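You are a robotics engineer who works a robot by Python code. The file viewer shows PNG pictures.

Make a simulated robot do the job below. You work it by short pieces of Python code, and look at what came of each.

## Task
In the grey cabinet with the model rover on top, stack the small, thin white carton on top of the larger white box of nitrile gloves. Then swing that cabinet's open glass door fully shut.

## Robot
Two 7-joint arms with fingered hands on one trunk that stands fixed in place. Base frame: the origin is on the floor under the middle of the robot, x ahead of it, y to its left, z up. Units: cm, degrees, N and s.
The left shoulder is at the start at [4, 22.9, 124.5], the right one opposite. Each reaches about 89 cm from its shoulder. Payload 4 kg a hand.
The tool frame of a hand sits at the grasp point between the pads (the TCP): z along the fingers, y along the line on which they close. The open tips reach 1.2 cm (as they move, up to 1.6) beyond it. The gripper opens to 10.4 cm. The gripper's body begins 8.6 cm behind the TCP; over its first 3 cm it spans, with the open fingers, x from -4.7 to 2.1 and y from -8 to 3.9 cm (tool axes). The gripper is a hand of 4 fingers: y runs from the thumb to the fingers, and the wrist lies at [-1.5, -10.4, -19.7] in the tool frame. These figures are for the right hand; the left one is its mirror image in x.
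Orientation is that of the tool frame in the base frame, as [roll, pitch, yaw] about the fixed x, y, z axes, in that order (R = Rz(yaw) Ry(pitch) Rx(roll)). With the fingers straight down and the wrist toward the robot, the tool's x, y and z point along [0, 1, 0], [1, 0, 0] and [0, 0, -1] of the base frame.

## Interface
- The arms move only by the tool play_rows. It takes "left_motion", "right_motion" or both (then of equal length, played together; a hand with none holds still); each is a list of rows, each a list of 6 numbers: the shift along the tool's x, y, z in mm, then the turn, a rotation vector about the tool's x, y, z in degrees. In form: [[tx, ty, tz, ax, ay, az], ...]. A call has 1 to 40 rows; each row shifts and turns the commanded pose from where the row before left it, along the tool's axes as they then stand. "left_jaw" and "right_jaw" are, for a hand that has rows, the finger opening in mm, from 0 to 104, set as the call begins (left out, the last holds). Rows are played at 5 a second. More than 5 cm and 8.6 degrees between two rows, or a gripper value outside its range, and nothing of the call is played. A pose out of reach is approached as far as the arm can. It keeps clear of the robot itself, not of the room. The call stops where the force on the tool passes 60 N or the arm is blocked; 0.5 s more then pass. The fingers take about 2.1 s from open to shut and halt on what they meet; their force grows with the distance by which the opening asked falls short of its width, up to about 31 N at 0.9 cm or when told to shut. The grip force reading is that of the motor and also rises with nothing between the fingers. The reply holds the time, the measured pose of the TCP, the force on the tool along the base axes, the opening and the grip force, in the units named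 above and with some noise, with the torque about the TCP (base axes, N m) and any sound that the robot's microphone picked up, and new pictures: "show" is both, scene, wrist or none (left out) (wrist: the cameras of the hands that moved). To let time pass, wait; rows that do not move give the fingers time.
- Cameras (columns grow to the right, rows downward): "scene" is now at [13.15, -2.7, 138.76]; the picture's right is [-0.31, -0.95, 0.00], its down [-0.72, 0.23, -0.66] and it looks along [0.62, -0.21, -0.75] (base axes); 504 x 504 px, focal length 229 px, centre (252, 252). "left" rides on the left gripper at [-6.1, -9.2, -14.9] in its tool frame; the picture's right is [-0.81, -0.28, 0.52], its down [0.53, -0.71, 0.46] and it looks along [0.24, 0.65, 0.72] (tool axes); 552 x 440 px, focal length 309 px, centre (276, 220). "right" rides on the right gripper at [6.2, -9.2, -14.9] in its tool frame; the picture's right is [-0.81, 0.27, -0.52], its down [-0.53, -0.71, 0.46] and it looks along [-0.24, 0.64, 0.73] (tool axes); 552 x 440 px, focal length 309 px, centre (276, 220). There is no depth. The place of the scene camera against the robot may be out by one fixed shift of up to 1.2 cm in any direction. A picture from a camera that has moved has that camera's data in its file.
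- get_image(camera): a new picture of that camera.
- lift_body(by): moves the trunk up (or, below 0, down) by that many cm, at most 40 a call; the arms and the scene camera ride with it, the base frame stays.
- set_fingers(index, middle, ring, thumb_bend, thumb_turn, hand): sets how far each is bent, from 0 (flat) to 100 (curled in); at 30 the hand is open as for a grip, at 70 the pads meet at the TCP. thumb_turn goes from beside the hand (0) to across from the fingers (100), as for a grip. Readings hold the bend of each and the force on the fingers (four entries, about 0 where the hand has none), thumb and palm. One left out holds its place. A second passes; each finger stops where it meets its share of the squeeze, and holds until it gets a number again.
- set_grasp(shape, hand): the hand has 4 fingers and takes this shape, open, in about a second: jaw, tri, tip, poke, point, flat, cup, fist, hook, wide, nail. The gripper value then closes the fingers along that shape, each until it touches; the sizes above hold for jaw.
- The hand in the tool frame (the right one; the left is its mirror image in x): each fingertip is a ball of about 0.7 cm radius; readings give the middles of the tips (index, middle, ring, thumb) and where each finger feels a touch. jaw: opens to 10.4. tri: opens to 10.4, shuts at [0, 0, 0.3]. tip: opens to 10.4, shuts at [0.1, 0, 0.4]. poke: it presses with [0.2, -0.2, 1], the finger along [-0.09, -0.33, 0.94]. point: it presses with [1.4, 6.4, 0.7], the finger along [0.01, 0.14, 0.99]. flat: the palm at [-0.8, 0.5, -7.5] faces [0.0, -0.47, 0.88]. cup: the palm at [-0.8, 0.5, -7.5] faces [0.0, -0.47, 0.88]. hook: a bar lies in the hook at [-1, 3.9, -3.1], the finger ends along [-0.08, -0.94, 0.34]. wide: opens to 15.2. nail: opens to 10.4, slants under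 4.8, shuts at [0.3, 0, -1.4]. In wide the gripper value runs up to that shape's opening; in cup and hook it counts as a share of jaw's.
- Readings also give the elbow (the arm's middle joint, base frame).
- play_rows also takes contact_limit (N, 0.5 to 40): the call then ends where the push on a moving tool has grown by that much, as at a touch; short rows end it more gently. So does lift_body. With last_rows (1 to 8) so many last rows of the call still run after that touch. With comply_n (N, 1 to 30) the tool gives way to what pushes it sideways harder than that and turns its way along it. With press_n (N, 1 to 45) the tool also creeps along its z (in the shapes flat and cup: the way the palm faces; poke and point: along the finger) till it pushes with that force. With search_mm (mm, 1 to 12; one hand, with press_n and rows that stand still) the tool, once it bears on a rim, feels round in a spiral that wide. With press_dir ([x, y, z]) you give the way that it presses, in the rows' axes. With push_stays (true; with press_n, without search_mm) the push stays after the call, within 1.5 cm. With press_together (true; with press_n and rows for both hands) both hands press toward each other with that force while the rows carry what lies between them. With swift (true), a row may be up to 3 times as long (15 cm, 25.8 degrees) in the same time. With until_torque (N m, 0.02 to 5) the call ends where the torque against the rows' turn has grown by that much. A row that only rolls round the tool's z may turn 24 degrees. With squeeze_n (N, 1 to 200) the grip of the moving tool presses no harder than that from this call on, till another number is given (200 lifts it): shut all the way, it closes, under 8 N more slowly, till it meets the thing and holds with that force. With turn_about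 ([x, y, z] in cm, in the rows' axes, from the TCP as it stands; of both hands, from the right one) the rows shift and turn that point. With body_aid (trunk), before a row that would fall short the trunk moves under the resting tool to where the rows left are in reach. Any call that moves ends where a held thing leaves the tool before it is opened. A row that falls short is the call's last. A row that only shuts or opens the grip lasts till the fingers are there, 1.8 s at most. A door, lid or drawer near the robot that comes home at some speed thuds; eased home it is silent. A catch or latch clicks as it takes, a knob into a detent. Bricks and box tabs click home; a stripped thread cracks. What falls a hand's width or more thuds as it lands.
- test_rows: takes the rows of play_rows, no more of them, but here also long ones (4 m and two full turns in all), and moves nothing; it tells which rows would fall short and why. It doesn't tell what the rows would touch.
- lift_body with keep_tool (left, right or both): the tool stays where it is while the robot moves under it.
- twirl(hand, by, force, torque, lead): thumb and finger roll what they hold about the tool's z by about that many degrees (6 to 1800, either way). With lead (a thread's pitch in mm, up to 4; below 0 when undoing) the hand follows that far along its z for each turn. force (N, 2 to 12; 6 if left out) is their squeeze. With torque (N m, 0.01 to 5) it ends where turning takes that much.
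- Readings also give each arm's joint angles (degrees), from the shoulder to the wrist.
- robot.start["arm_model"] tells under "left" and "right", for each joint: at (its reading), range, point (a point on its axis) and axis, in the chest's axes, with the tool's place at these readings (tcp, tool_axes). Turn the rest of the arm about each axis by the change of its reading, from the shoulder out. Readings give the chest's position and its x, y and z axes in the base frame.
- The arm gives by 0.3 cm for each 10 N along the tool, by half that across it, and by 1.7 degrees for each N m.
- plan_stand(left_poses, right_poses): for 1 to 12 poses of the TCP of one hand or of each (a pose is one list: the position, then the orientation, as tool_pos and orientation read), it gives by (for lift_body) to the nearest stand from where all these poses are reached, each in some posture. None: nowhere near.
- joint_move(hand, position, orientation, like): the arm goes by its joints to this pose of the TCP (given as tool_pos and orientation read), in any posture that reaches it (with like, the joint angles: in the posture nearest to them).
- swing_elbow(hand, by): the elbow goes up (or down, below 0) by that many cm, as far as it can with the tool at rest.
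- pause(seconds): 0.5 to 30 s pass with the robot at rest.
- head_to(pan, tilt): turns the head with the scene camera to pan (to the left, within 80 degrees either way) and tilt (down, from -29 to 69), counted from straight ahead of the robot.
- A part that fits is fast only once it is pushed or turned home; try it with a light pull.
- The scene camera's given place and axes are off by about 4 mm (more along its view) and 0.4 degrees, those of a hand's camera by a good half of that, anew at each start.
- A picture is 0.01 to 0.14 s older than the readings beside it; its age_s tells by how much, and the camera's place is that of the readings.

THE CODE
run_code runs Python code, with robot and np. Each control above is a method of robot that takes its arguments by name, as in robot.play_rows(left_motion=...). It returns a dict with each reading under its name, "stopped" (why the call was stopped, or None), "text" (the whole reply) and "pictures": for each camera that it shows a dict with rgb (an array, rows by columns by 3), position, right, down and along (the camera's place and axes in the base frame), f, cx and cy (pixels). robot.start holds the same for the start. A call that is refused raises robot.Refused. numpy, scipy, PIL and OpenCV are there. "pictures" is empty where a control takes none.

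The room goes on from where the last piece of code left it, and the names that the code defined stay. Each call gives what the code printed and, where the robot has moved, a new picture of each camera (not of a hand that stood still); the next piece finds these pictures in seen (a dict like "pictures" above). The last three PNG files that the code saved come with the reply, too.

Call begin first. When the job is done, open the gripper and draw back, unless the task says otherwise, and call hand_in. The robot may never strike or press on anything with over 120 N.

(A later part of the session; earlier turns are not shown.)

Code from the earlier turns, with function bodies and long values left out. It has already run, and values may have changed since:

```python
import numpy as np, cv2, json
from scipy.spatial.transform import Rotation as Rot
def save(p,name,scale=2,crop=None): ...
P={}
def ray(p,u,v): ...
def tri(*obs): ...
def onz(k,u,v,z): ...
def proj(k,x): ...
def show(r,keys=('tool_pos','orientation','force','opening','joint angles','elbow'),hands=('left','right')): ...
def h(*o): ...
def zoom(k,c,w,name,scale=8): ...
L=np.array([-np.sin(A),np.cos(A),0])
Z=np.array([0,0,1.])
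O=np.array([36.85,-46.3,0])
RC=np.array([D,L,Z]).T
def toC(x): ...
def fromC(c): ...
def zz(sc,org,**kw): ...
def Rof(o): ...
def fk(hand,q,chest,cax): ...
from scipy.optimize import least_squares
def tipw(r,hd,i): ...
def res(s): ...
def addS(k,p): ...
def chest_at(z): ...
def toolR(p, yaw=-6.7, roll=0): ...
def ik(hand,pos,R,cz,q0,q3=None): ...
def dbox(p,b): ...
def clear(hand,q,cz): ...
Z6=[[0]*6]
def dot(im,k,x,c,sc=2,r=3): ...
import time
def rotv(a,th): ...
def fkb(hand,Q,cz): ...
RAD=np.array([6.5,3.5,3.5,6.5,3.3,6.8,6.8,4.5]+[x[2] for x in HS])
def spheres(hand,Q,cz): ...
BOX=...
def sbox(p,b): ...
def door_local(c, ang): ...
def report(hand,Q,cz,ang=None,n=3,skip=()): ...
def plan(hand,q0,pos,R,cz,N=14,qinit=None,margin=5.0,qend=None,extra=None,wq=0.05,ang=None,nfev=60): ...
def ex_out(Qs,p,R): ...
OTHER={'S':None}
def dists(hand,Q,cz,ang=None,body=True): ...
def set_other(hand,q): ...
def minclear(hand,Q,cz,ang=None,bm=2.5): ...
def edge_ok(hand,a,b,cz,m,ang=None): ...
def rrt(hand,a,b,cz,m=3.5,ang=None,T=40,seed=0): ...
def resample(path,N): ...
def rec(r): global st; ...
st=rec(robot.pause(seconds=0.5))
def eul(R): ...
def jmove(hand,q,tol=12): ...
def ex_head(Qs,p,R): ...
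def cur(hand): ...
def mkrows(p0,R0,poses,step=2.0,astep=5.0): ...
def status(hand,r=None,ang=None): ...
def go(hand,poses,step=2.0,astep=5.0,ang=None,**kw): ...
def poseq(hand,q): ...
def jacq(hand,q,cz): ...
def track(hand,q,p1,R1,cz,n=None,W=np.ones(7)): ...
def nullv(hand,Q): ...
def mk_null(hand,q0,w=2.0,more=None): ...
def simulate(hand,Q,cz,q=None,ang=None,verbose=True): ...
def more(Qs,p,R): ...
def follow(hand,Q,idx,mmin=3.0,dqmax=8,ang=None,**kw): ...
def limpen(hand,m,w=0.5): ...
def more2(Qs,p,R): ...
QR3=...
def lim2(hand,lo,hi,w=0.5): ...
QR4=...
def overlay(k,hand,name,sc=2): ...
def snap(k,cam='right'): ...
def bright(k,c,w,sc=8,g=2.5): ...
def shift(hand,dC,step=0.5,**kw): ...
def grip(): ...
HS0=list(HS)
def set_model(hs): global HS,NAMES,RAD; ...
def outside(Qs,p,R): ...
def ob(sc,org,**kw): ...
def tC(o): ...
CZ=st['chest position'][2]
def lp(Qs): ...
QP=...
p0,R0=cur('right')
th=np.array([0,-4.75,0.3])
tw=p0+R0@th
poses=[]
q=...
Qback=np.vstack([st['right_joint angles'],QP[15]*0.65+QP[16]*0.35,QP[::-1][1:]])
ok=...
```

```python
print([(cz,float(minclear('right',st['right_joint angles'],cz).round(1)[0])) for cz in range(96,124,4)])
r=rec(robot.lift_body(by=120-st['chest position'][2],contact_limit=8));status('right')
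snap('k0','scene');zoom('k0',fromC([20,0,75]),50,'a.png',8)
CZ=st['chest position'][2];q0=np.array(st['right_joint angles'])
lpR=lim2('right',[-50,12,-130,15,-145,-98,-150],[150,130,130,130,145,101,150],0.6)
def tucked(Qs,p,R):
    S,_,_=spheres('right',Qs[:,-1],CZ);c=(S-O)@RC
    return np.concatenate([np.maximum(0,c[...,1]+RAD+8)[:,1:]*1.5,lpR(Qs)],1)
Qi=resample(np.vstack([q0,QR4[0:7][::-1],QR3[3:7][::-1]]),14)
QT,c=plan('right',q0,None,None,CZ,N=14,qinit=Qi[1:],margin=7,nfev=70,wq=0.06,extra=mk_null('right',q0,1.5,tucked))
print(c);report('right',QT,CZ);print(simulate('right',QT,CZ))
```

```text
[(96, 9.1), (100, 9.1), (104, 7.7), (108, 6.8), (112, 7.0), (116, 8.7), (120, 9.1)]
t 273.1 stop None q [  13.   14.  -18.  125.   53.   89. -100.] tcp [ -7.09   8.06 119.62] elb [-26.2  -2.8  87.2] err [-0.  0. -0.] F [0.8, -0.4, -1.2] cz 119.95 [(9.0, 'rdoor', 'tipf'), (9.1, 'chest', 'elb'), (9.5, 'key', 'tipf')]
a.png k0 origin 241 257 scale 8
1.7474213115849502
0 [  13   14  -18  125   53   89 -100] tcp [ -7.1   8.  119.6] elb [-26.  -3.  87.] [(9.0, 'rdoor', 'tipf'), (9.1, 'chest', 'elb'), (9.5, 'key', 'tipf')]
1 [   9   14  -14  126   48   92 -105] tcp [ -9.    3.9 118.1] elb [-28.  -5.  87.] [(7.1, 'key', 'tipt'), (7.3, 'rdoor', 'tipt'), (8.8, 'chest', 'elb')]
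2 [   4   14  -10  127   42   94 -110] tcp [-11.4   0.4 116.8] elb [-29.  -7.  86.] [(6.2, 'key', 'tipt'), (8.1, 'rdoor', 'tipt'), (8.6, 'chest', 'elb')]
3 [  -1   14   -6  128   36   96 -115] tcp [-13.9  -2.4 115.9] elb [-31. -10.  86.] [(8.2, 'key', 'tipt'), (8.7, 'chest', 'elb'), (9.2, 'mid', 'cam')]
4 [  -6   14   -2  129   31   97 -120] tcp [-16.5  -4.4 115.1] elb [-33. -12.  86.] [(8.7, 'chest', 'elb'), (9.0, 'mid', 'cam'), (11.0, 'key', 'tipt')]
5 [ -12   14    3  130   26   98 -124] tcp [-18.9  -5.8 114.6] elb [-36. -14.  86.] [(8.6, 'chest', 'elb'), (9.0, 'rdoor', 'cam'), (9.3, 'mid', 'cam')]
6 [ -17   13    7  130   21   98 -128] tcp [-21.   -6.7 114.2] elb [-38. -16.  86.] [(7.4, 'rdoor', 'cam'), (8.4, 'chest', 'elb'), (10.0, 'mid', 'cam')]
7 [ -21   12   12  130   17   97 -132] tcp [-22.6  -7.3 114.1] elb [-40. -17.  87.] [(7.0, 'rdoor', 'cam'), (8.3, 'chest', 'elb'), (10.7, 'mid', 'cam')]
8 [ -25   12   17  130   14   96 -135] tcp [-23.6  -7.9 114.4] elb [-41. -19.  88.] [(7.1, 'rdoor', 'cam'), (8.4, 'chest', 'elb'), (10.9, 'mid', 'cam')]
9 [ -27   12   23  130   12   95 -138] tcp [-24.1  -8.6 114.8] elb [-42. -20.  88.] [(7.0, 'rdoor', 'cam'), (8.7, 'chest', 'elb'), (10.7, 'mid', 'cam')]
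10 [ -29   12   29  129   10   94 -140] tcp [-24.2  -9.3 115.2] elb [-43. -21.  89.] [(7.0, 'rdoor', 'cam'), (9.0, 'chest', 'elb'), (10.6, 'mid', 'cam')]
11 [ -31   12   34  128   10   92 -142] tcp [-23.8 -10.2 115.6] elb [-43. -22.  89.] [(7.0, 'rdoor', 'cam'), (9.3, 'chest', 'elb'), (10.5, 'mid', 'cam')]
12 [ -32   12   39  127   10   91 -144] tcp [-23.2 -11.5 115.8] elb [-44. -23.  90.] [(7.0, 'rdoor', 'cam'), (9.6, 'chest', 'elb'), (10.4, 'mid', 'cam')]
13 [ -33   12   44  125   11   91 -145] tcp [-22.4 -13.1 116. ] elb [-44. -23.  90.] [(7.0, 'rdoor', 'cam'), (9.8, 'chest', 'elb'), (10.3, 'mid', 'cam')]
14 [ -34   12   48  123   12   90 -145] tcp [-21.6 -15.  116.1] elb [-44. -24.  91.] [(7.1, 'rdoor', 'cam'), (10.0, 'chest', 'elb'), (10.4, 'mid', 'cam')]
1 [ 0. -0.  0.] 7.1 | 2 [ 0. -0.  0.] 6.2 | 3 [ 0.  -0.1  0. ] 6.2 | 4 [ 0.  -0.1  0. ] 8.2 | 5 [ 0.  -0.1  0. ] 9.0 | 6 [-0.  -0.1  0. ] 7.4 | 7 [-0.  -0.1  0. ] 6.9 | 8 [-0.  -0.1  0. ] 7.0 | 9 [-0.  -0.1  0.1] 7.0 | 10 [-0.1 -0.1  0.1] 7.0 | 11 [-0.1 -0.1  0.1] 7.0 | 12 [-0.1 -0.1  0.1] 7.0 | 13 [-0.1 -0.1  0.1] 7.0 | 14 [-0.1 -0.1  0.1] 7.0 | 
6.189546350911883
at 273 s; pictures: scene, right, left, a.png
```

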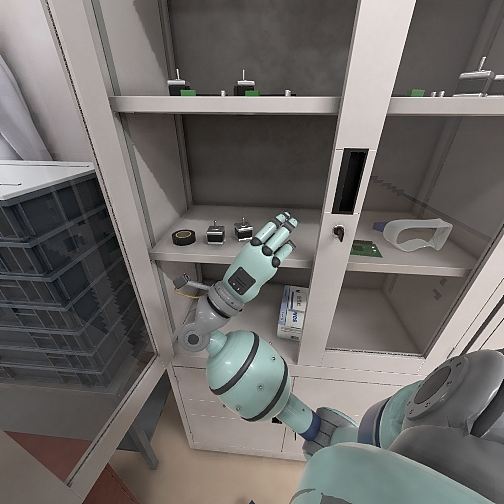

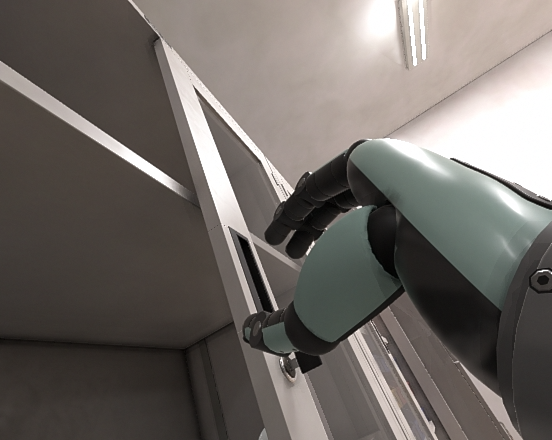

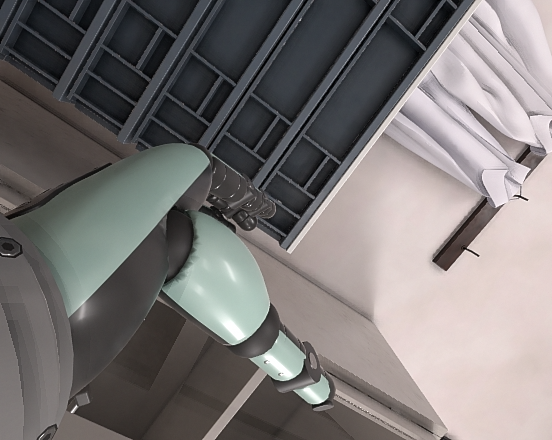

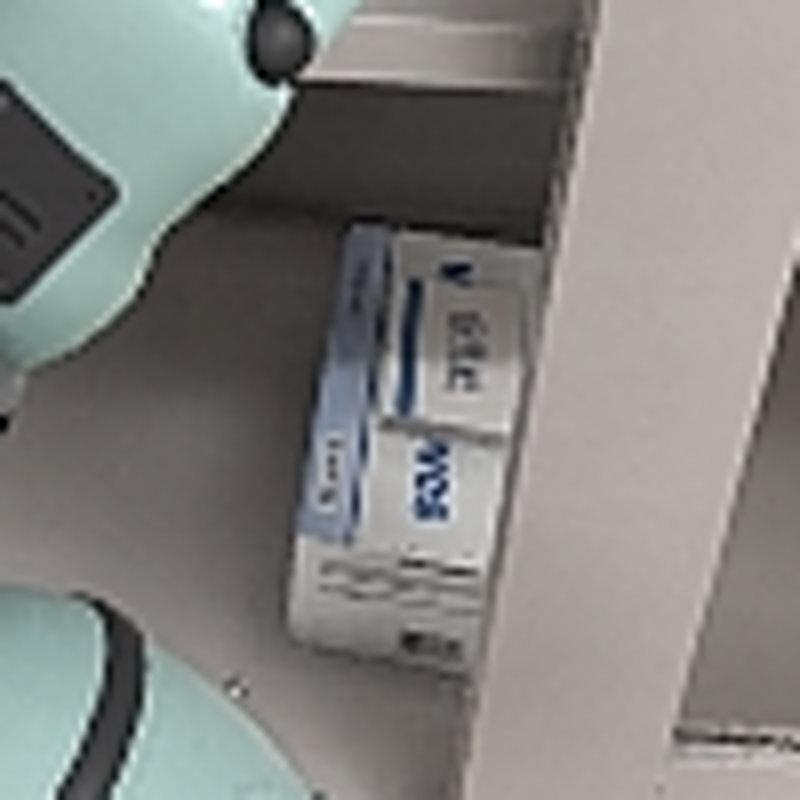

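```python
ok=follow('right',QT,range(1,15),mmin=3.5,dqmax=10,contact_limit=8)
r=robot.head_to(pan=-35,tilt=30);addS('d0',r['pictures']['scene']);save(P['d0'],'a.png')
r=robot.head_to(pan=15,tilt=30);addS('d1',r['pictures']['scene']);save(P['d1'],'b.png')
```

```text
1 t 275.5 stop None q [   9.   14.  -14.  126.   47.   92. -104.] tcp [ -8.98   3.86 118.02] elb [-27.9  -4.8  86.5] err [-0.1  0.1  0. ] F [-0.3, -0.2, -0.2] cz 119.95 [(7.2, 'key', 'tipt'), (7.4, 'rdoor', 'tipt'), (8.5, 'chest', 'elb')]
2 t 277.9 stop None q [   4.   14.  -10.  127.   41.   95. -109.] tcp [-11.42   0.44 116.87] elb [-29.5  -7.1  86. ] err [ 0.   0.  -0.2] F [-0.6, -0.1, -0.3] cz 119.95 [(6.3, 'key', 'tipt'), (8.1, 'rdoor', 'tipt'), (8.5, 'chest', 'elb')]
3 t 280.0 stop None q [  -1.   14.   -6.  128.   36.   96. -115.] tcp [-14.03  -2.35 115.87] elb [-31.6  -9.   85.6] err [ 0.1 -0.1 -0.4] F [0.6, 0.0, -0.6] cz 119.92 [(8.2, 'chest', 'elb'), (8.3, 'key', 'tipt'), (9.1, 'mid', 'cam')]
4 t 281.8 stop None q [  -6.   14.   -2.  128.   30.   98. -119.] tcp [-16.57  -4.26 115.11] elb [-33.4 -11.5  85.7] err [-0.  -0.1 -0.4] F [0.4, -0.2, 0.3] cz 119.94 [(8.6, 'chest', 'elb'), (8.9, 'mid', 'cam'), (11.1, 'key', 'tipt')]
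5 t 283.4 stop None q [ -11.   14.    3.  129.   26.   99. -124.] tcp [-18.82  -6.04 114.62] elb [-35.4 -13.6  85.9] err [ 0.   0.1 -0.4] F [0.0, 0.2, 1.1] cz 119.92 [(8.7, 'chest', 'elb'), (8.8, 'rdoor', 'cam'), (9.1, 'mid', 'cam')]
6 t 284.8 stop None q [ -16.   12.    7.  129.   20.   99. -128.] tcp [-21.06  -6.51 114.23] elb [-37.8 -15.2  86.2] err [ 0.1 -0.1 -0.4] F [-0.4, -0.4, -0.4] cz 119.92 [(7.4, 'rdoor', 'cam'), (8.2, 'chest', 'elb'), (9.9, 'mid', 'cam')]
7 t 285.9 stop None q [ -21.   12.   11.  129.   17.   98. -132.] tcp [-22.53  -7.32 113.97] elb [-39.8 -17.2  86.9] err [ 0.1  0.  -0.4] F [0.1, 0.0, 1.5] cz 119.96 [(6.9, 'rdoor', 'cam'), (8.3, 'chest', 'elb'), (10.7, 'mid', 'cam')]
8 t 286.9 stop None q [ -24.   12.   17.  129.   13.   97. -135.] tcp [-23.7   -7.94 114.27] elb [-41.2 -18.6  87.4] err [ 0.  -0.  -0.4] F [-0.5, -0.8, -1.1] cz 119.87 [(7.0, 'rdoor', 'cam'), (8.2, 'chest', 'elb'), (10.9, 'mid', 'cam')]
9 t 287.8 stop None q [ -26.   12.   22.  129.   12.   96. -138.] tcp [-23.94  -8.67 114.9 ] elb [-41.8 -19.8  88. ] err [ 0.   0.1 -0.5] F [-0.2, 0.5, 0.2] cz 119.89 [(6.7, 'rdoor', 'cam'), (8.8, 'chest', 'elb'), (10.5, 'mid', 'cam')]
10 t 288.6 stop None q [ -29.   12.   28.  128.   10.   95. -141.] tcp [-24.35  -9.09 115.  ] elb [-42.6 -21.   88.7] err [ 0.1 -0.1 -0.4] F [-0.2, -0.5, 0.6] cz 119.83 [(6.9, 'rdoor', 'cam'), (9.0, 'chest', 'elb'), (10.7, 'mid', 'cam')]
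11 t 289.7 stop None q [ -30.   12.   34.  128.   10.   93. -142.] tcp [-23.88 -10.34 115.54] elb [-43.2 -21.7  89.1] err [ 0.1 -0.  -0.4] F [-0.2, 0.0, 0.0] cz 119.84 [(6.9, 'rdoor', 'cam'), (9.1, 'chest', 'elb'), (10.4, 'mid', 'cam')]
12 t 290.7 stop None q [ -32.   12.   39.  126.   10.   92. -144.] tcp [-23.01 -11.45 115.67] elb [-43.7 -22.6  89.7] err [-0.1 -0.  -0.5] F [-0.5, 0.2, -0.5] cz 119.86 [(6.9, 'rdoor', 'cam'), (9.5, 'chest', 'elb'), (10.4, 'mid', 'cam')]
13 t 292.1 stop None q [ -32.   12.   44.  124.   10.   92. -144.] tcp [-22.43 -13.24 115.96] elb [-43.9 -22.8  89.9] err [ 0.   0.1 -0.6] F [0.6, -0.5, 0.0] cz 119.86 [(6.9, 'rdoor', 'cam'), (9.5, 'chest', 'elb'), (10.3, 'mid', 'cam')]
14 t 293.5 stop None q [ -33.   12.   48.  122.   12.   91. -145.] tcp [-21.64 -14.98 115.94] elb [-44.2 -23.2  90.2] err [-0.  -0.  -0.4] F [-0.4, -0.3, -0.2] cz 119.85 [(7.0, 'rdoor', 'cam'), (9.7, 'chest', 'elb'), (10.5, 'mid', 'cam')]
at 296 s; pictures: scene, right, a.png, b.png
```

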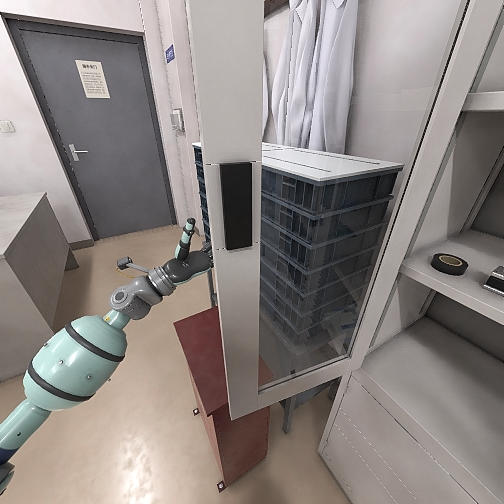

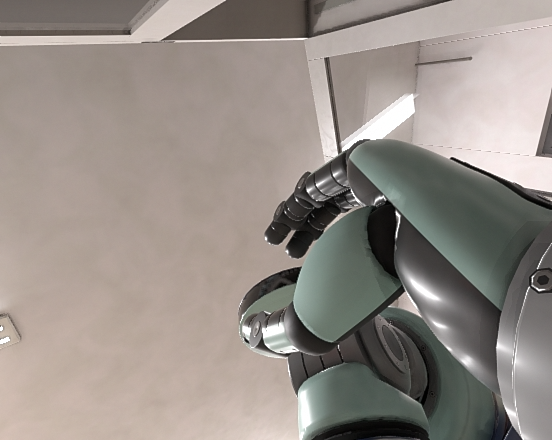

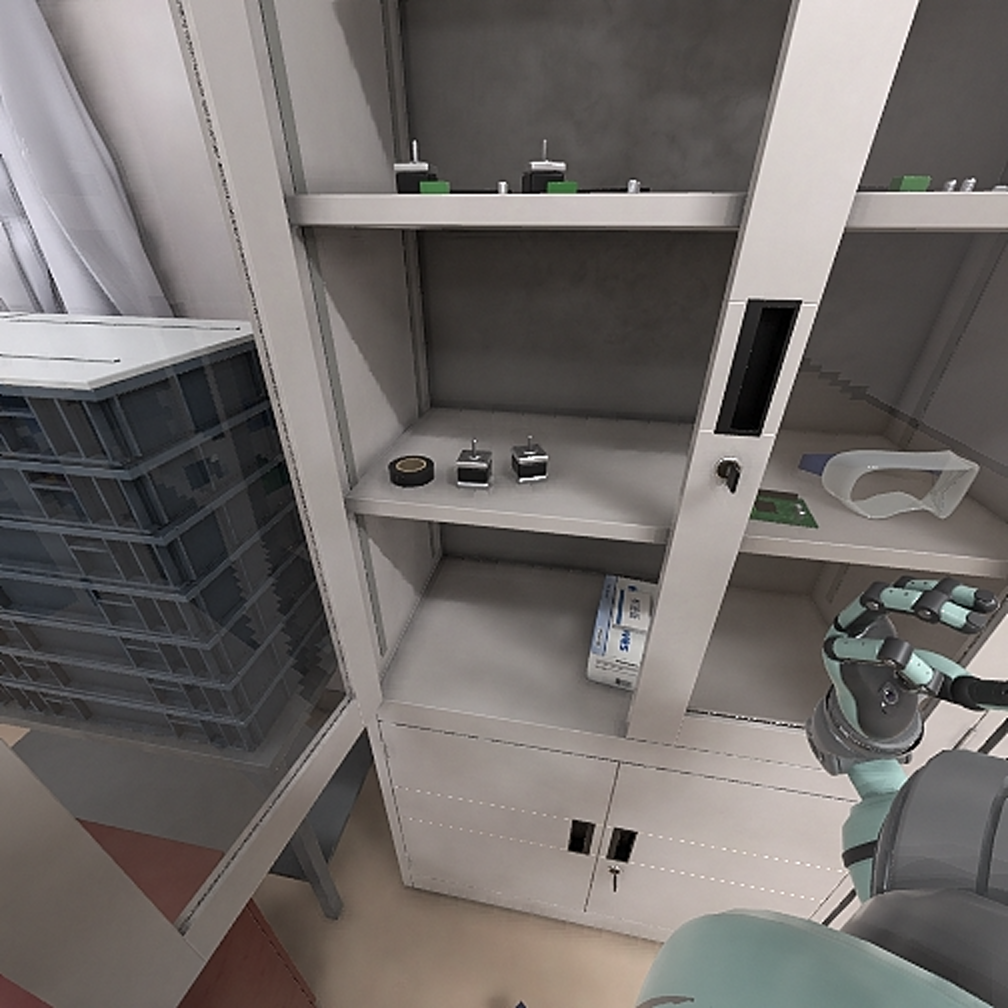

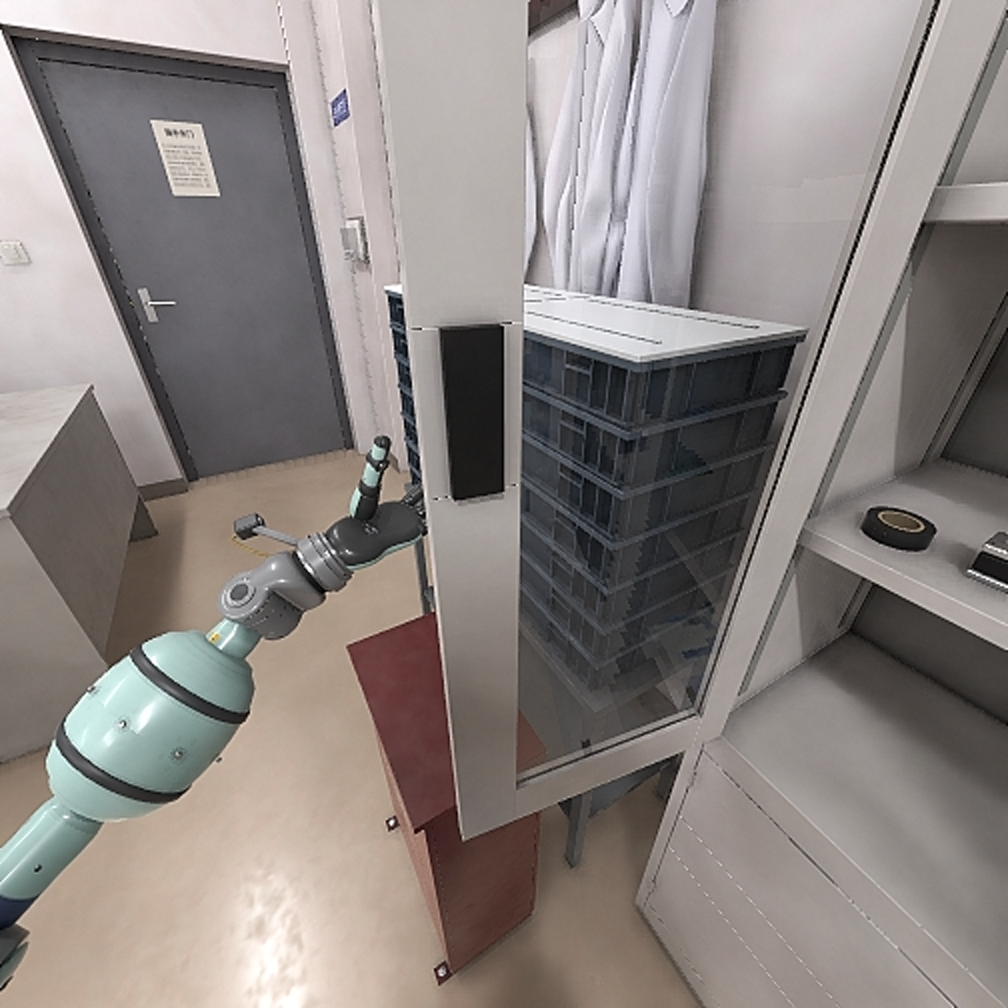

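```python
for n,o in dict(doorfreebot=[('s0',320,708),('l0',748,797),('l1',700,795),('d1',464,840)],glassfree=[('s0',342,644),('s2',552,954),('s3',226,948),('l0',752,735),('d1',517,785),('d0',173,928)],
   glasshinge=[('s0',472,520),('s2',756,878),('l0',855,523),('r0',236,455),('d1',697,711),('d0',356,697)],seam=[('s2',472,516),('s7',930,377),('d1',411,330)]).items():
    m=h(*o);print(n,toC(m[0]),m[1])
HINGE=np.array([-0.6,40.8]);DOOR_ANG=98.0
def door_local(c,ang):
    a=np.radians(np.asarray(ang,float))
    if a.ndim==1 and c.ndim==3: a=a[:,None]
    x=c[...,:2]-HINGE
    return np.stack([-x[...,0]*np.sin(a)-x[...,1]*np.cos(a),-x[...,0]*np.cos(a)+x[...,1]*np.sin(a),c[...,2]],-1)
def door_pt(u,v,z,ang):
    a=np.radians(ang);return fromC([HINGE[0]-u*np.sin(a)-v*np.cos(a),HINGE[1]-u*np.cos(a)+v*np.sin(a),z])
def door_n(ang):
    a=np.radians(ang);return RC@np.array([-np.cos(a),np.sin(a),0])
print(door_local(np.array([[-40,44.8,72],[-33.2,44,80],[-5.84,39.7,80],[-40.3,45.9,132]]),98))
OFFX=np.array([3.3,0,-0.4])
OTHER['hand']='right'
set_model(HS0[:5]+[('fing',[-0.6,2.4,-3.8],2.4),('thumb',[0,-2.8,-4],1.8),('tipf',[0,0.5,0.0],1.1),('tipt',[0,-0.5,0.0],1.0)])
CZ=st['chest position'][2];q0=np.array(st['left_joint angles']);print(q0)
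NA=5;ANG=np.r_[np.ones(NA)*98,np.linspace(98,0,15)];N=len(ANG)
VV=np.r_[np.ones(NA)*5,np.ones(15)*1.05]
PTS=np.array([door_pt(36.6,v,112,a) for v,a in zip(VV,ANG)]);NN=np.array([door_n(a) for a in ANG])
act=np.r_[np.zeros(NA-1),np.ones(16)]
lpL=lim2('left',[-50,12,-130,20,-145,-95,-150],[150,130,130,128,145,95,150],0.6)
exn=mk_null('left',q0,1.5)
def resD(Qs):
    B=len(Qs);Qf=np.concatenate([np.tile(q0,(B,1,1)),Qs],1)
    out,p,R=dists('left',Qs.reshape(-1,7),CZ,np.tile(ANG,B));pen=0
    for k,v in out.items():
        m=np.ones(len(RAD))*(5 if k not in('chest',) else 4)
        if k in('door','rdoor','key','mid','m1','m2'): m[-2:]=-5;m[-4:-2]=1.0;m[-5]=2.5
        pen=pen+np.maximum(0,m-v)**2
    p=p.reshape(B,N,3);R=R.reshape(B,N,3,3)
    cosz=-(R[...,2]*NN).sum(-1)
    dp=(p-PTS)*act[:,None]*[10,10,0.5]
    return np.concatenate([np.sqrt(pen+1e-9).reshape(B,-1),dp.reshape(B,-1),np.maximum(0,np.cos(np.radians(32))-cosz)*act*60,(np.diff(Qf,axis=1)*0.06).reshape(B,-1),(np.diff(Qf,2,axis=1)*0.06).reshape(B,-1),lpL(Qs),exn(Qs,p,R)],1)
def solveD(Qi,nfev=60):
    f=lambda x:resD(x.reshape(1,N,7))[0]
    def jac(x):
        X=np.vstack([x,x+np.eye(len(x))*0.02]);r=resD(X.reshape(-1,N,7));return ((r[1:]-r[0])/0.02).T
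    s=least_squares(f,Qi.ravel(),jac=jac,max_nfev=nfev);return np.vstack([q0,s.x.reshape(N,7)]),s.cost
qa=np.array([25,55,-30,115,-50,50,-90.]);qb=np.array([80,15,-70,50,-30,20,-90.])
Qi=np.vstack([np.linspace(q0,qa,NA+1)[1:],np.linspace(qa,qb,15)])
t=time.time();QD,c=solveD(Qi);print(c,time.time()-t)
for q,a in zip(QD[1:],ANG):
    R=fkb('left',q,CZ)[1][0];print(round(a),'tilt',round(np.degrees(np.arccos(-R[:,2]@door_n(a)))),end=' ');report('left',q,CZ,ang=a,n=3)
```

```text
doorfreebot [-40.09  45.04  72.16] [0.31, 0.53, 0.2, 0.17]
glassfree [-33.38  43.86  80.68] [0.35, 0.21, 0.15, 0.5, 0.41, 0.49]
glasshinge [-5.49 39.83 78.4 ] [0.36, 0.07, 0.51, 0.53, 0.14, 0.37]
seam [-40.19  45.99 132.16] [0.12, 0.25, 0.14]
[[ 39.57325431  -1.5223479   72.        ]
 [ 32.72809296  -1.36818527  80.        ]
 [  5.03591427  -1.81856192  80.        ]
 [ 40.02342514  -0.47480496 132.        ]]
[ 10.8  37.3  -6.3 115.6 -56.7  18.  -91.9]
339.20260487426106 5.562237501144409
98 tilt 68 0 [ 19  45 -15 114 -68  22 -97] tcp [-30.8  59.  116. ] elb [-80.  52.  97.] [(9.9, 'door', 'palm'), (19.1, 'crate', 'fing'), (21.9, 'chest', 'up2')]
98 tilt 55 0 [  25   51  -20  114  -77   30 -106] tcp [-30.2  56.8 112.5] elb [-80.  55. 100.] [(9.0, 'door', 'thumb'), (18.7, 'crate', 'tipf'), (23.7, 'chest', 'up2')]
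98 tilt 48 0 [  28   55  -22  114  -78   41 -119] tcp [-31.8  55.5 109.2] elb [-81.  56. 103.] [(7.6, 'door', 'tipt'), (20.2, 'crate', 'fing'), (24.8, 'chest', 'up2')]
98 tilt 41 0 [  29   57  -21  114  -72   50 -131] tcp [-34.3  53.7 109. ] elb [-82.  56. 104.] [(5.5, 'door', 'tipt'), (22.0, 'crate', 'fing'), (25.2, 'chest', 'up2')]
98 tilt 32 0 [  30   54  -17  113  -63   58 -141] tcp [-36.2  50.8 111.7] elb [-81.  56. 103.] [(2.5, 'door', 'tipt'), (23.0, 'crate', 'fing'), (24.7, 'chest', 'up2')]
98 tilt 24 0 [  28   50  -17  114  -58   60 -147] tcp [-36.7  46.9 112. ] elb [-79.  55. 101.] [(-1.3, 'door', 'tipt'), (23.0, 'crate', 'knuck'), (23.5, 'chest', 'up2')]
91 tilt 12 0 [  25   46  -17  118  -56   59 -150] tcp [-37.2  42.5 112. ] elb [-78.  54.  98.] [(-1.2, 'door', 'tipt'), (22.3, 'chest', 'up2'), (23.5, 'crate', 'knuck')]
84 tilt 1 0 [  22   42  -19  122  -55   56 -150] tcp [-37.1  38.  112.1] elb [-78.  52.  96.] [(-1.3, 'door', 'tipf'), (20.9, 'chest', 'up2'), (24.6, 'crate', 'knuck')]
77 tilt 10 0 [  21   39  -24  126  -58   51 -146] tcp [-36.5  33.6 112.2] elb [-76.  51.  95.] [(-1.3, 'door', 'tipf'), (18.9, 'chest', 'tipt'), (25.9, 'crate', 'knuck')]
70 tilt 20 0 [  23   36  -31  128  -62   48 -140] tcp [-35.4  29.3 112. ] elb [-74.  51.  94.] [(-1.4, 'door', 'tipf'), (16.7, 'chest', 'bulb1'), (25.3, 'head', 'tipt')]
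63 tilt 29 0 [  26   33  -40  129  -69   43 -130] tcp [-33.7  25.2 111.3] elb [-72.  51.  94.] [(-1.5, 'door', 'tipf'), (14.7, 'chest', 'bulb2'), (24.9, 'head', 'tipt')]
56 tilt 33 0 [  27   30  -48  131  -83   36 -119] tcp [-31.5  21.2 109.7] elb [-70.  50.  93.] [(-1.5, 'door', 'tipf'), (11.7, 'chest', 'bulb2'), (24.3, 'head', 'cam')]
49 tilt 32 0 [  21   23  -53  132 -106   26 -116] tcp [-28.9  17.6 109.6] elb [-69.  45.  90.] [(-1.5, 'door', 'tipf'), (7.1, 'chest', 'bulb2'), (21.7, 'head', 'cam')]
42 tilt 26 0 [  19   14  -57  129 -127   14 -135] tcp [-25.9  14.3 111.8] elb [-66.  41.  88.] [(-1.4, 'door', 'tipf'), (3.6, 'chest', 'bulb1'), (18.9, 'head', 'cam')]
35 tilt 24 0 [  32   11  -69  120 -139   -3 -150] tcp [-22.5  11.4 112. ] elb [-60.  44.  91.] [(-1.3, 'door', 'tipf'), (5.2, 'chest', 'cam'), (18.8, 'other', 'tipt')]
28 tilt 32 0 [  55    9  -80  111 -144   -8 -151] tcp [-18.8   9.  111.7] elb [-52.  49. 100.] [(-1.3, 'door', 'tipf'), (8.8, 'chest', 'cam'), (15.7, 'other', 'tipf')]
21 tilt 35 0 [  75    4  -84  106 -147   -4 -152] tcp [-14.8   7.1 114.9] elb [-46.  50. 111.] [(-1.3, 'door', 'tipf'), (11.6, 'chest', 'cam'), (13.9, 'key', 'tipf')]
14 tilt 36 0 [  89   -2  -87   99 -148    1 -153] tcp [-10.6   5.6 117.6] elb [-43.  48. 119.] [(-1.2, 'door', 'tipf'), (9.8, 'key', 'tipf'), (10.5, 'rdoor', 'tipf')]
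7 tilt 36 0 [  95   -8  -89   90 -148    2 -153] tcp [ -6.2   4.7 119.1] elb [-41.  45. 123.] [(-1.2, 'door', 'tipf'), (6.3, 'rdoor', 'tipf'), (6.5, 'key', 'tipf')]
0 tilt 36 0 [  98  -14  -90   81 -148    3 -153] tcp [ -1.8   4.3 119.9] elb [-40.  42. 124.] [(-1.1, 'door', 'tipf'), (3.4, 'rdoor', 'tipf'), (5.4, 'key', 'tipf')]
at 296 s; pictures: none, as the robot has not moved
```

```python
p,R=cur('left')
for t in [[1,11.3,-1.5],[-4.9,2,-6],[4.7,8,-3]]: 
    c=toC(p+R@t);print(c,door_local(c,98).round(1))
r=rec(robot.set_grasp(shape='flat',hand='left'));print(r['left_fingertips'],r['left_bend'],r['left_force'],r['left_finger forces'])
```

```text
[-25.36  64.68 109.64] [ 27.8  20.2 109.6]
[-36.46  68.13 112.18] [ 39.3  22.1 112.2]
[-28.26  60.46 108.85] [ 30.1  15.6 108.8]
[[-1.12, 9.2, -1.96], [1.07, 10.28, -1.74], [3.16, 9.47, -2.12], [-4.72, 5.29, -4.57]] [3.0, 2.0, 3.0, 32.0, 9.0] [-0.2, 0.5, 0.9] [0.1, 0.0, 0.0, 0.0, 0.0, 0.0]
at 297 s; pictures: scene, left
```

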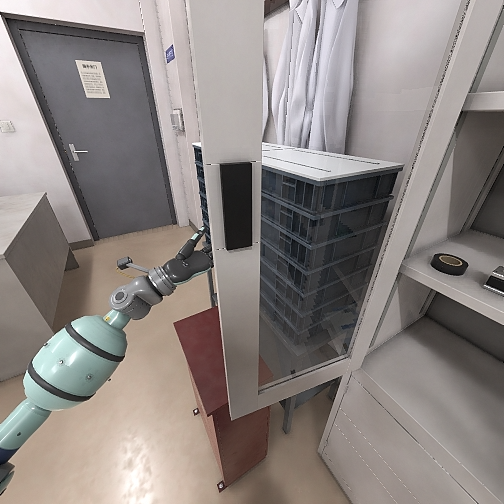

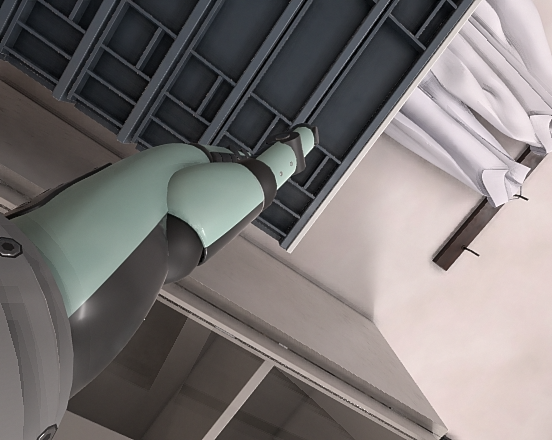

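```python
TIPS=np.array(r['left_fingertips'])
mirr=lambda v:[-v[0],v[1],v[2]]
set_model(HS0[:5]+[('thb',[3.3,0,-7.5],2.0),('fing',[-1,5.8,-4.3],2.2),('tipt',mirr(TIPS[3]),1.0),('tipi',mirr(TIPS[0]),0.75),('tipr',mirr(TIPS[2]),0.75),('tipm',mirr(TIPS[1]),0.75)])
FD=np.array([0,0.87,0.49])
VV=np.r_[np.ones(NA)*4.5,np.ones(15)*0.75]
PTS=np.array([door_pt(36.3,v,110,a) for v,a in zip(VV,ANG)])
lpL0=lim2('left',[-50,-8,-130,20,-145,-95,-148],[150,130,130,128,145,95,148],0.6)
def lpL(Qs):
    lb=np.clip(13-(Qs[...,0]-42)*0.45,-8,13)
    return np.concatenate([lpL0(Qs),np.maximum(0,lb-Qs[...,1])*0.6],1)
def resD(Qs):
    B=len(Qs);Qf=np.concatenate([np.tile(q0,(B,1,1)),Qs],1)
    out,p,R=dists('left',Qs.reshape(-1,7),CZ,np.tile(ANG,B));pen=0
    for k,v in out.items():
        m=np.ones(len(RAD))*5
        if k=='door': m[-1]=-5;m[-3:-1]=-1.0;m[-6:-3]=0.8;m[-7]=2;v=v*1
        if k in('rdoor','key','mid','m1','m2'): m[-3:]=1;m[-6:-3]=2;m[-7]=3
        pen=pen+np.maximum(0,m-v)**2*(9 if k=='door' else 1)
    p=p.reshape(B,N,3);R=R.reshape(B,N,3,3)
    cosz=-((R@FD)*NN).sum(-1)
    dp=(p+R@TIPS[1]-PTS)*act[:,None]*[10,10,0.7]
    return np.concatenate([np.sqrt(pen+1e-9).reshape(B,-1),dp.reshape(B,-1),np.maximum(0,np.cos(np.radians(48))-cosz)*act*40,(np.diff(Qf,axis=1)*0.06).reshape(B,-1),(np.diff(Qf,2,axis=1)*0.06).reshape(B,-1),lpL(Qs),exn(Qs,p,R)],1)
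sols=[]
for qa,qb in [([25,55,-30,115,-50,50,-90.],[80,5,-80,60,-30,20,-90.]),([45,70,-50,110,-40,50,-60.],[90,0,-90,70,-20,20,-40.]),([25,55,-30,115,-50,50,-90.],[90,0,-90,70,-100,0,-90.])]:
    Qi=np.vstack([np.linspace(q0,qa,NA+1)[1:],np.linspace(qa,qb,15)])
    QD,c=solveD(Qi,80);print(c);sols.append((c,QD))
QD=min(sols,key=lambda x:x[0])[1]
for q,a in zip(QD[1:],ANG):
    p,R,_=fkb('left',q,CZ);R=R[0];print(round(a),'tilt',round(np.degrees(np.arccos(-(R@FD)@door_n(a)))),door_local((p+TIPS@R.T-O)@RC,a)[:,1].round(1),end=' ');report('left',q,CZ,ang=a,n=3)
```

```text
16.42354474866269
6.827893085367597
7.576941749658659
98 tilt 94 [18.1 16.1 13.9 21.4] 0 [ 13  42  -9 114 -48  26 -81] tcp [-33.8  61.4 116.1] elb [-81.  50.  95.] [(9.8, 'door', 'palm'), (15.6, 'crate', 'tipm'), (20.8, 'chest', 'up2')]
98 tilt 81 [14.8 12.4 10.5 19. ] 0 [ 14  47 -11 111 -40  33 -70] tcp [-34.1  61.  115.4] elb [-82.  51.  97.] [(8.6, 'door', 'tipr'), (17.0, 'crate', 'tipm'), (22.3, 'chest', 'up2')]
98 tilt 68 [11.7  9.3  7.8 16.5] 0 [ 16  51 -12 109 -32  41 -58] tcp [-34.9  60.9 114.8] elb [-83.  53.  99.] [(5.9, 'door', 'tipr'), (19.5, 'crate', 'tipi'), (23.5, 'chest', 'up2')]
98 tilt 57 [ 9.1  6.8  5.8 14. ] 0 [ 17  55 -14 107 -25  47 -47] tcp [-36.1  60.8 114.3] elb [-84.  54. 101.] [(3.9, 'door', 'tipr'), (22.2, 'crate', 'tipi'), (24.5, 'chest', 'up2')]
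98 tilt 48 [ 6.5  4.5  4.1 11.2] 0 [ 17  57 -17 106 -18  52 -37] tcp [-36.9  60.1 113.6] elb [-85.  54. 102.] [(2.1, 'door', 'tipr'), (24.8, 'crate', 'tipi'), (25.1, 'chest', 'up2')]
98 tilt 42 [2.3 0.8 0.9 6.6] 0 [ 17  57 -21 108 -15  53 -29] tcp [-35.9  57.  111.6] elb [-84.  54. 101.] [(-1.2, 'door', 'tipm'), (24.8, 'chest', 'up2'), (26.0, 'crate', 'tipt')]
91 tilt 30 [2.  0.7 1.4 6.1] 0 [ 18  56 -25 111 -14  52 -24] tcp [-35.1  52.5 110.4] elb [-84.  54. 101.] [(-1.2, 'door', 'tipm'), (24.5, 'chest', 'up2'), (27.3, 'crate', 'tipt')]
84 tilt 22 [1.6 0.7 1.8 5.6] 0 [ 19  55 -30 115 -15  49 -19] tcp [-34.   47.8 109.4] elb [-83.  54. 100.] [(-1.2, 'door', 'tipm'), (22.1, 'chest', 'tipr'), (26.9, 'red', 'cam')]
77 tilt 17 [1.4 0.7 2.1 5. ] 0 [ 20  52 -36 119 -17  45 -15] tcp [-32.8  43.2 108.6] elb [-82.  53.  99.] [(-1.2, 'door', 'tipm'), (19.6, 'chest', 'tipm'), (26.1, 'red', 'cam')]
70 tilt 17 [1.1 0.7 2.2 4.6] 0 [ 23  49 -42 122 -19  39 -11] tcp [-31.2  38.6 107.9] elb [-80.  53.  98.] [(-1.2, 'door', 'tipm'), (17.5, 'chest', 'tipm'), (26.1, 'red', 'cam')]
63 tilt 20 [1.  0.7 2.2 4.3] 0 [ 26  45 -49 124 -23  33  -7] tcp [-29.3  34.3 107.3] elb [-77.  53.  97.] [(-1.2, 'door', 'tipm'), (15.8, 'chest', 'tipm'), (25.5, 'head', 'tipr')]
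56 tilt 24 [0.9 0.8 2.2 4.2] 0 [ 31  41 -56 125 -26  26  -4] tcp [-27.   30.3 106.9] elb [-74.  53.  97.] [(-1.2, 'door', 'tipm'), (14.6, 'chest', 'tipm'), (25.5, 'head', 'tipr')]
49 tilt 29 [0.9 0.8 2.1 4.1] 0 [ 36  36 -64 124 -29  18   0] tcp [-24.5  26.6 106.6] elb [-70.  53.  96.] [(-1.2, 'door', 'tipm'), (13.4, 'chest', 'bulb2'), (23.2, 'other', 'tipm')]
42 tilt 34 [0.9 0.8 2.  4.1] 0 [ 42  30 -71 123 -30  11   2] tcp [-21.6  23.4 106.4] elb [-66.  53.  97.] [(-1.2, 'door', 'tipm'), (12.7, 'chest', 'bulb2'), (21.0, 'other', 'tipm')]
35 tilt 38 [1.  0.7 1.8 4.2] 0 [ 49  24 -77 120 -31   3   4] tcp [-18.5  20.8 106.6] elb [-61.  53.  98.] [(-1.2, 'door', 'tipm'), (12.9, 'chest', 'bulb2'), (17.7, 'other', 'tipm')]
28 tilt 41 [1.  0.7 1.7 4.3] 0 [ 56  19 -82 116 -30  -4   5] tcp [-15.2  18.6 107. ] elb [-56.  53. 101.] [(-1.2, 'door', 'tipm'), (13.7, 'chest', 'bulb2'), (15.3, 'other', 'tipm')]
21 tilt 44 [1.1 0.7 1.5 4.3] 0 [ 63  13 -87 112 -27 -12   5] tcp [-11.8  17.1 107.7] elb [-52.  52. 104.] [(-1.2, 'door', 'tipm'), (14.2, 'other', 'tipr'), (14.7, 'chest', 'bulb2')]
14 tilt 47 [1.1 0.7 1.5 4.3] 0 [ 71   7 -91 108 -24 -20   3] tcp [ -8.3  16.  108.7] elb [-48.  51. 108.] [(-1.2, 'door', 'tipm'), (10.7, 'rdoor', 'tipm'), (10.9, 'key', 'tipm')]
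7 tilt 48 [1.  0.7 1.5 4.1] 0 [ 78   0 -95 103 -20 -27   0] tcp [ -5.   15.3 110. ] elb [-45.  49. 112.] [(-1.2, 'door', 'tipm'), (6.7, 'rdoor', 'tipm'), (7.6, 'mid', 'tipi')]
0 tilt 48 [0.9 0.8 1.6 3.9] 0 [ 84  -6 -98  97 -16 -35  -5] tcp [ -1.8  14.9 111.6] elb [-42.  46. 116.] [(-1.2, 'door', 'tipm'), (3.3, 'mid', 'tipi'), (4.2, 'rdoor', 'tipm')]
at 297 s; pictures: none, as the robot has not moved
```

```python
robot.head_to(pan=25,tilt=30)
ok=follow('left',QD,range(1,6),mmin=1.5,dqmax=8,contact_limit=5)
print([door_local(toC(tipw(st,'left',i)),98).round(1) for i in range(4)])
snap('e0','left');save(P['e0'],'a.png')
```

```text
1 t 299.4 stop None q [ 13.  42.  -8. 113. -48.  26. -81.] tcp [-33.8   61.36 116.18] elb [-80.3  50.1  95.1] err [0.1 0.1 0.5] F [-1.0, -0.4, -0.1] cz 119.85 [(10.0, 'door', 'palm'), (15.6, 'crate', 'tipm'), (20.8, 'chest', 'up2')]
2 t 300.8 stop None q [ 15.  46. -10. 111. -40.  33. -70.] tcp [-34.18  61.2  115.49] elb [-81.5  51.5  96.9] err [ 0.1 -0.1  0.3] F [-0.5, 0.4, 0.6] cz 119.85 [(8.8, 'door', 'tipr'), (16.9, 'crate', 'tipm'), (22.2, 'chest', 'up2')]
3 t 302.1 stop None q [ 16.  51. -12. 109. -33.  41. -58.] tcp [-34.89  60.83 114.75] elb [-82.6  52.7  98.8] err [ 0.1 -0.   0.4] F [-0.1, 0.1, 0.3] cz 119.85 [(5.9, 'door', 'tipr'), (19.2, 'crate', 'tipi'), (23.4, 'chest', 'up2')]
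4 t 303.4 stop None q [ 17.  54. -14. 107. -25.  48. -48.] tcp [-36.07  60.56 114.15] elb [-83.6  53.5 100.6] err [0.2 0.1 0.5] F [0.1, -0.5, 0.1] cz 119.85 [(3.9, 'door', 'tipr'), (22.1, 'crate', 'tipi'), (24.4, 'chest', 'up2')]
5 t 305.3 stop None q [ 18.  56. -16. 105. -19.  53. -37.] tcp [-36.85  60.33 113.57] elb [-84.1  54.  101.6] err [ 0.1 -0.1  0.4] F [-0.4, 0.5, -0.9] cz 119.85 [(2.4, 'door', 'tipr'), (24.5, 'crate', 'tipi'), (24.9, 'chest', 'up2')]
[array([ 36. ,   6.6, 108.4]), array([ 36.2,   4.5, 109.7]), array([ 38. ,   3.9, 111.3]), array([ 38.2,  10.7, 106. ])]
at 305 s; pictures: scene, left, a.png
```

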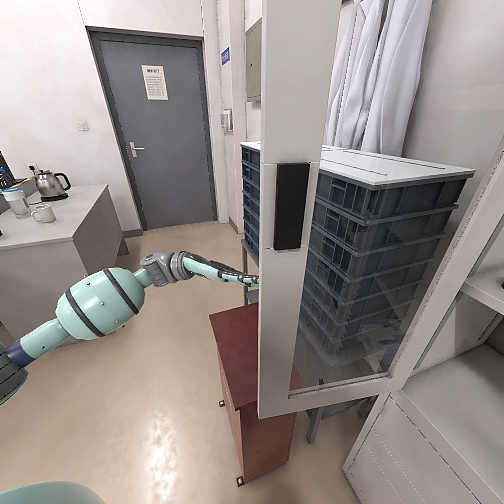

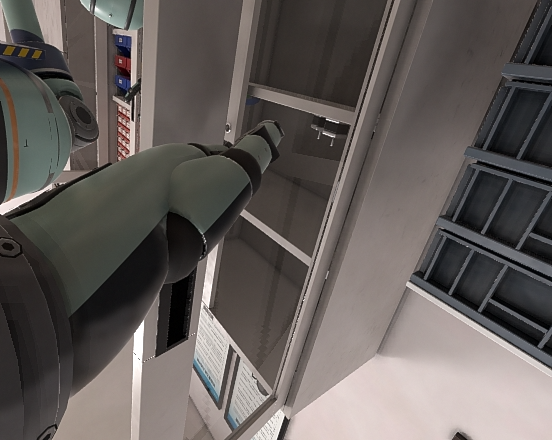

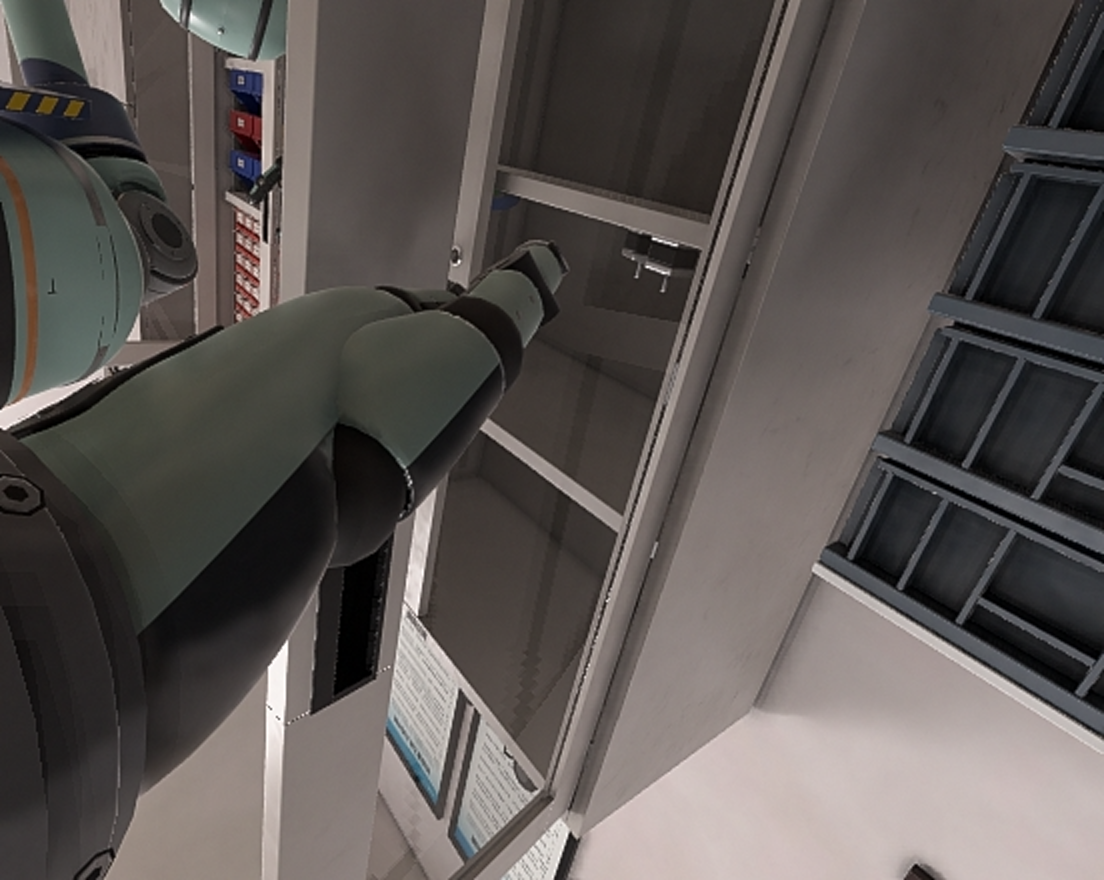

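```python
for u,v in [(285,721),(268,708),(390,668)]:
    c=toC(onz('e0',u/2,v/2,132.2));print(c,door_local(c,98).round(1))
def push(idx,lim=8,step=0.5):
    for i in idx:
        p1,R1=poseq('left',QD[i]);a=ANG[i-1]
        T=track('left',st['left_joint angles'],p1,R1,CZ);out,_,_=dists('left',T[-1:],CZ,a)
        worst=min(v.min() for k,v in out.items() if k!='door')
        if worst<1.5: print('predicted',worst);return False
        print(i,round(a),end=' ');r=go('left',[(p1,R1)],step=step,astep=2,contact_limit=lim,ang=a)
        dq=np.array(r['left_joint angles'])-QD[i];print('     dq',dq.round(0),'ff',r['left_finger forces'],'touch',r.get('left_touch'),'bend',r['left_bend'])
        if r['stopped'] or np.abs(dq).max()>15: return False
    return True
push([6,7,8],step=0.35)
snap('e1','left');save(P['e1'],'a.png')
```

```text
[-39.71  47.13 132.2 ] [ 39.6   0.8 132.2]
[-40.19  45.93 132.2 ] [ 39.9  -0.4 132.2]
[-33.37  46.29 132.2 ] [ 33.2   0.9 132.2]
6 98 t 308.1 stop None q [ 18.  56. -21. 107. -16.  53. -29.] tcp [-35.86  56.9  111.67] elb [-83.9  53.8 101.2] err [ 0.2 -0.   0.3] F [0.4, 0.5, -0.3] cz 119.85 [(-1.1, 'door', 'tipm'), (24.6, 'chest', 'up2'), (25.8, 'crate', 'tipt')]
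     dq [ 1. -1.  0. -0. -1.  0.  0.] ff [0.0, 0.1, 0.1, 0.0, 0.1, 0.1] touch None bend [1.0, 0.0, 0.0, 70.0, 0.0]
7 91 t 311.6 stop None q [ 18.  55. -25. 111. -15.  52. -24.] tcp [-35.08  52.5  110.36] elb [-83.6  53.6 100.6] err [0.1 0.  0.2] F [-0.5, -0.2, 0.1] cz 119.85 [(-1.1, 'door', 'tipm'), (24.3, 'chest', 'up2'), (27.1, 'crate', 'tipt')]
     dq [ 0. -1.  1. -0. -1.  1.  0.] ff [0.0, 0.0, 0.0, 0.0, 0.0, 0.1] touch None bend [0.0, 0.0, 0.0, 70.0, 0.0]
8 84 t 315.0 stop None q [ 19.  54. -30. 115. -16.  49. -18.] tcp [-34.02  47.93 109.46] elb [-82.8  53.5 100.1] err [0.1 0.  0.1] F [0.0, -0.4, -0.2] cz 119.85 [(-1.0, 'door', 'tipm'), (22.3, 'chest', 'tipr'), (27.2, 'red', 'cam')]
     dq [ 0. -0.  1. -0. -1.  0.  1.] ff [0.0, 0.0, 0.1, 0.0, 0.0, 0.0] touch None bend [1.0, 0.0, 0.0, 70.0, 0.0]
at 315 s; pictures: scene, left, a.png
```

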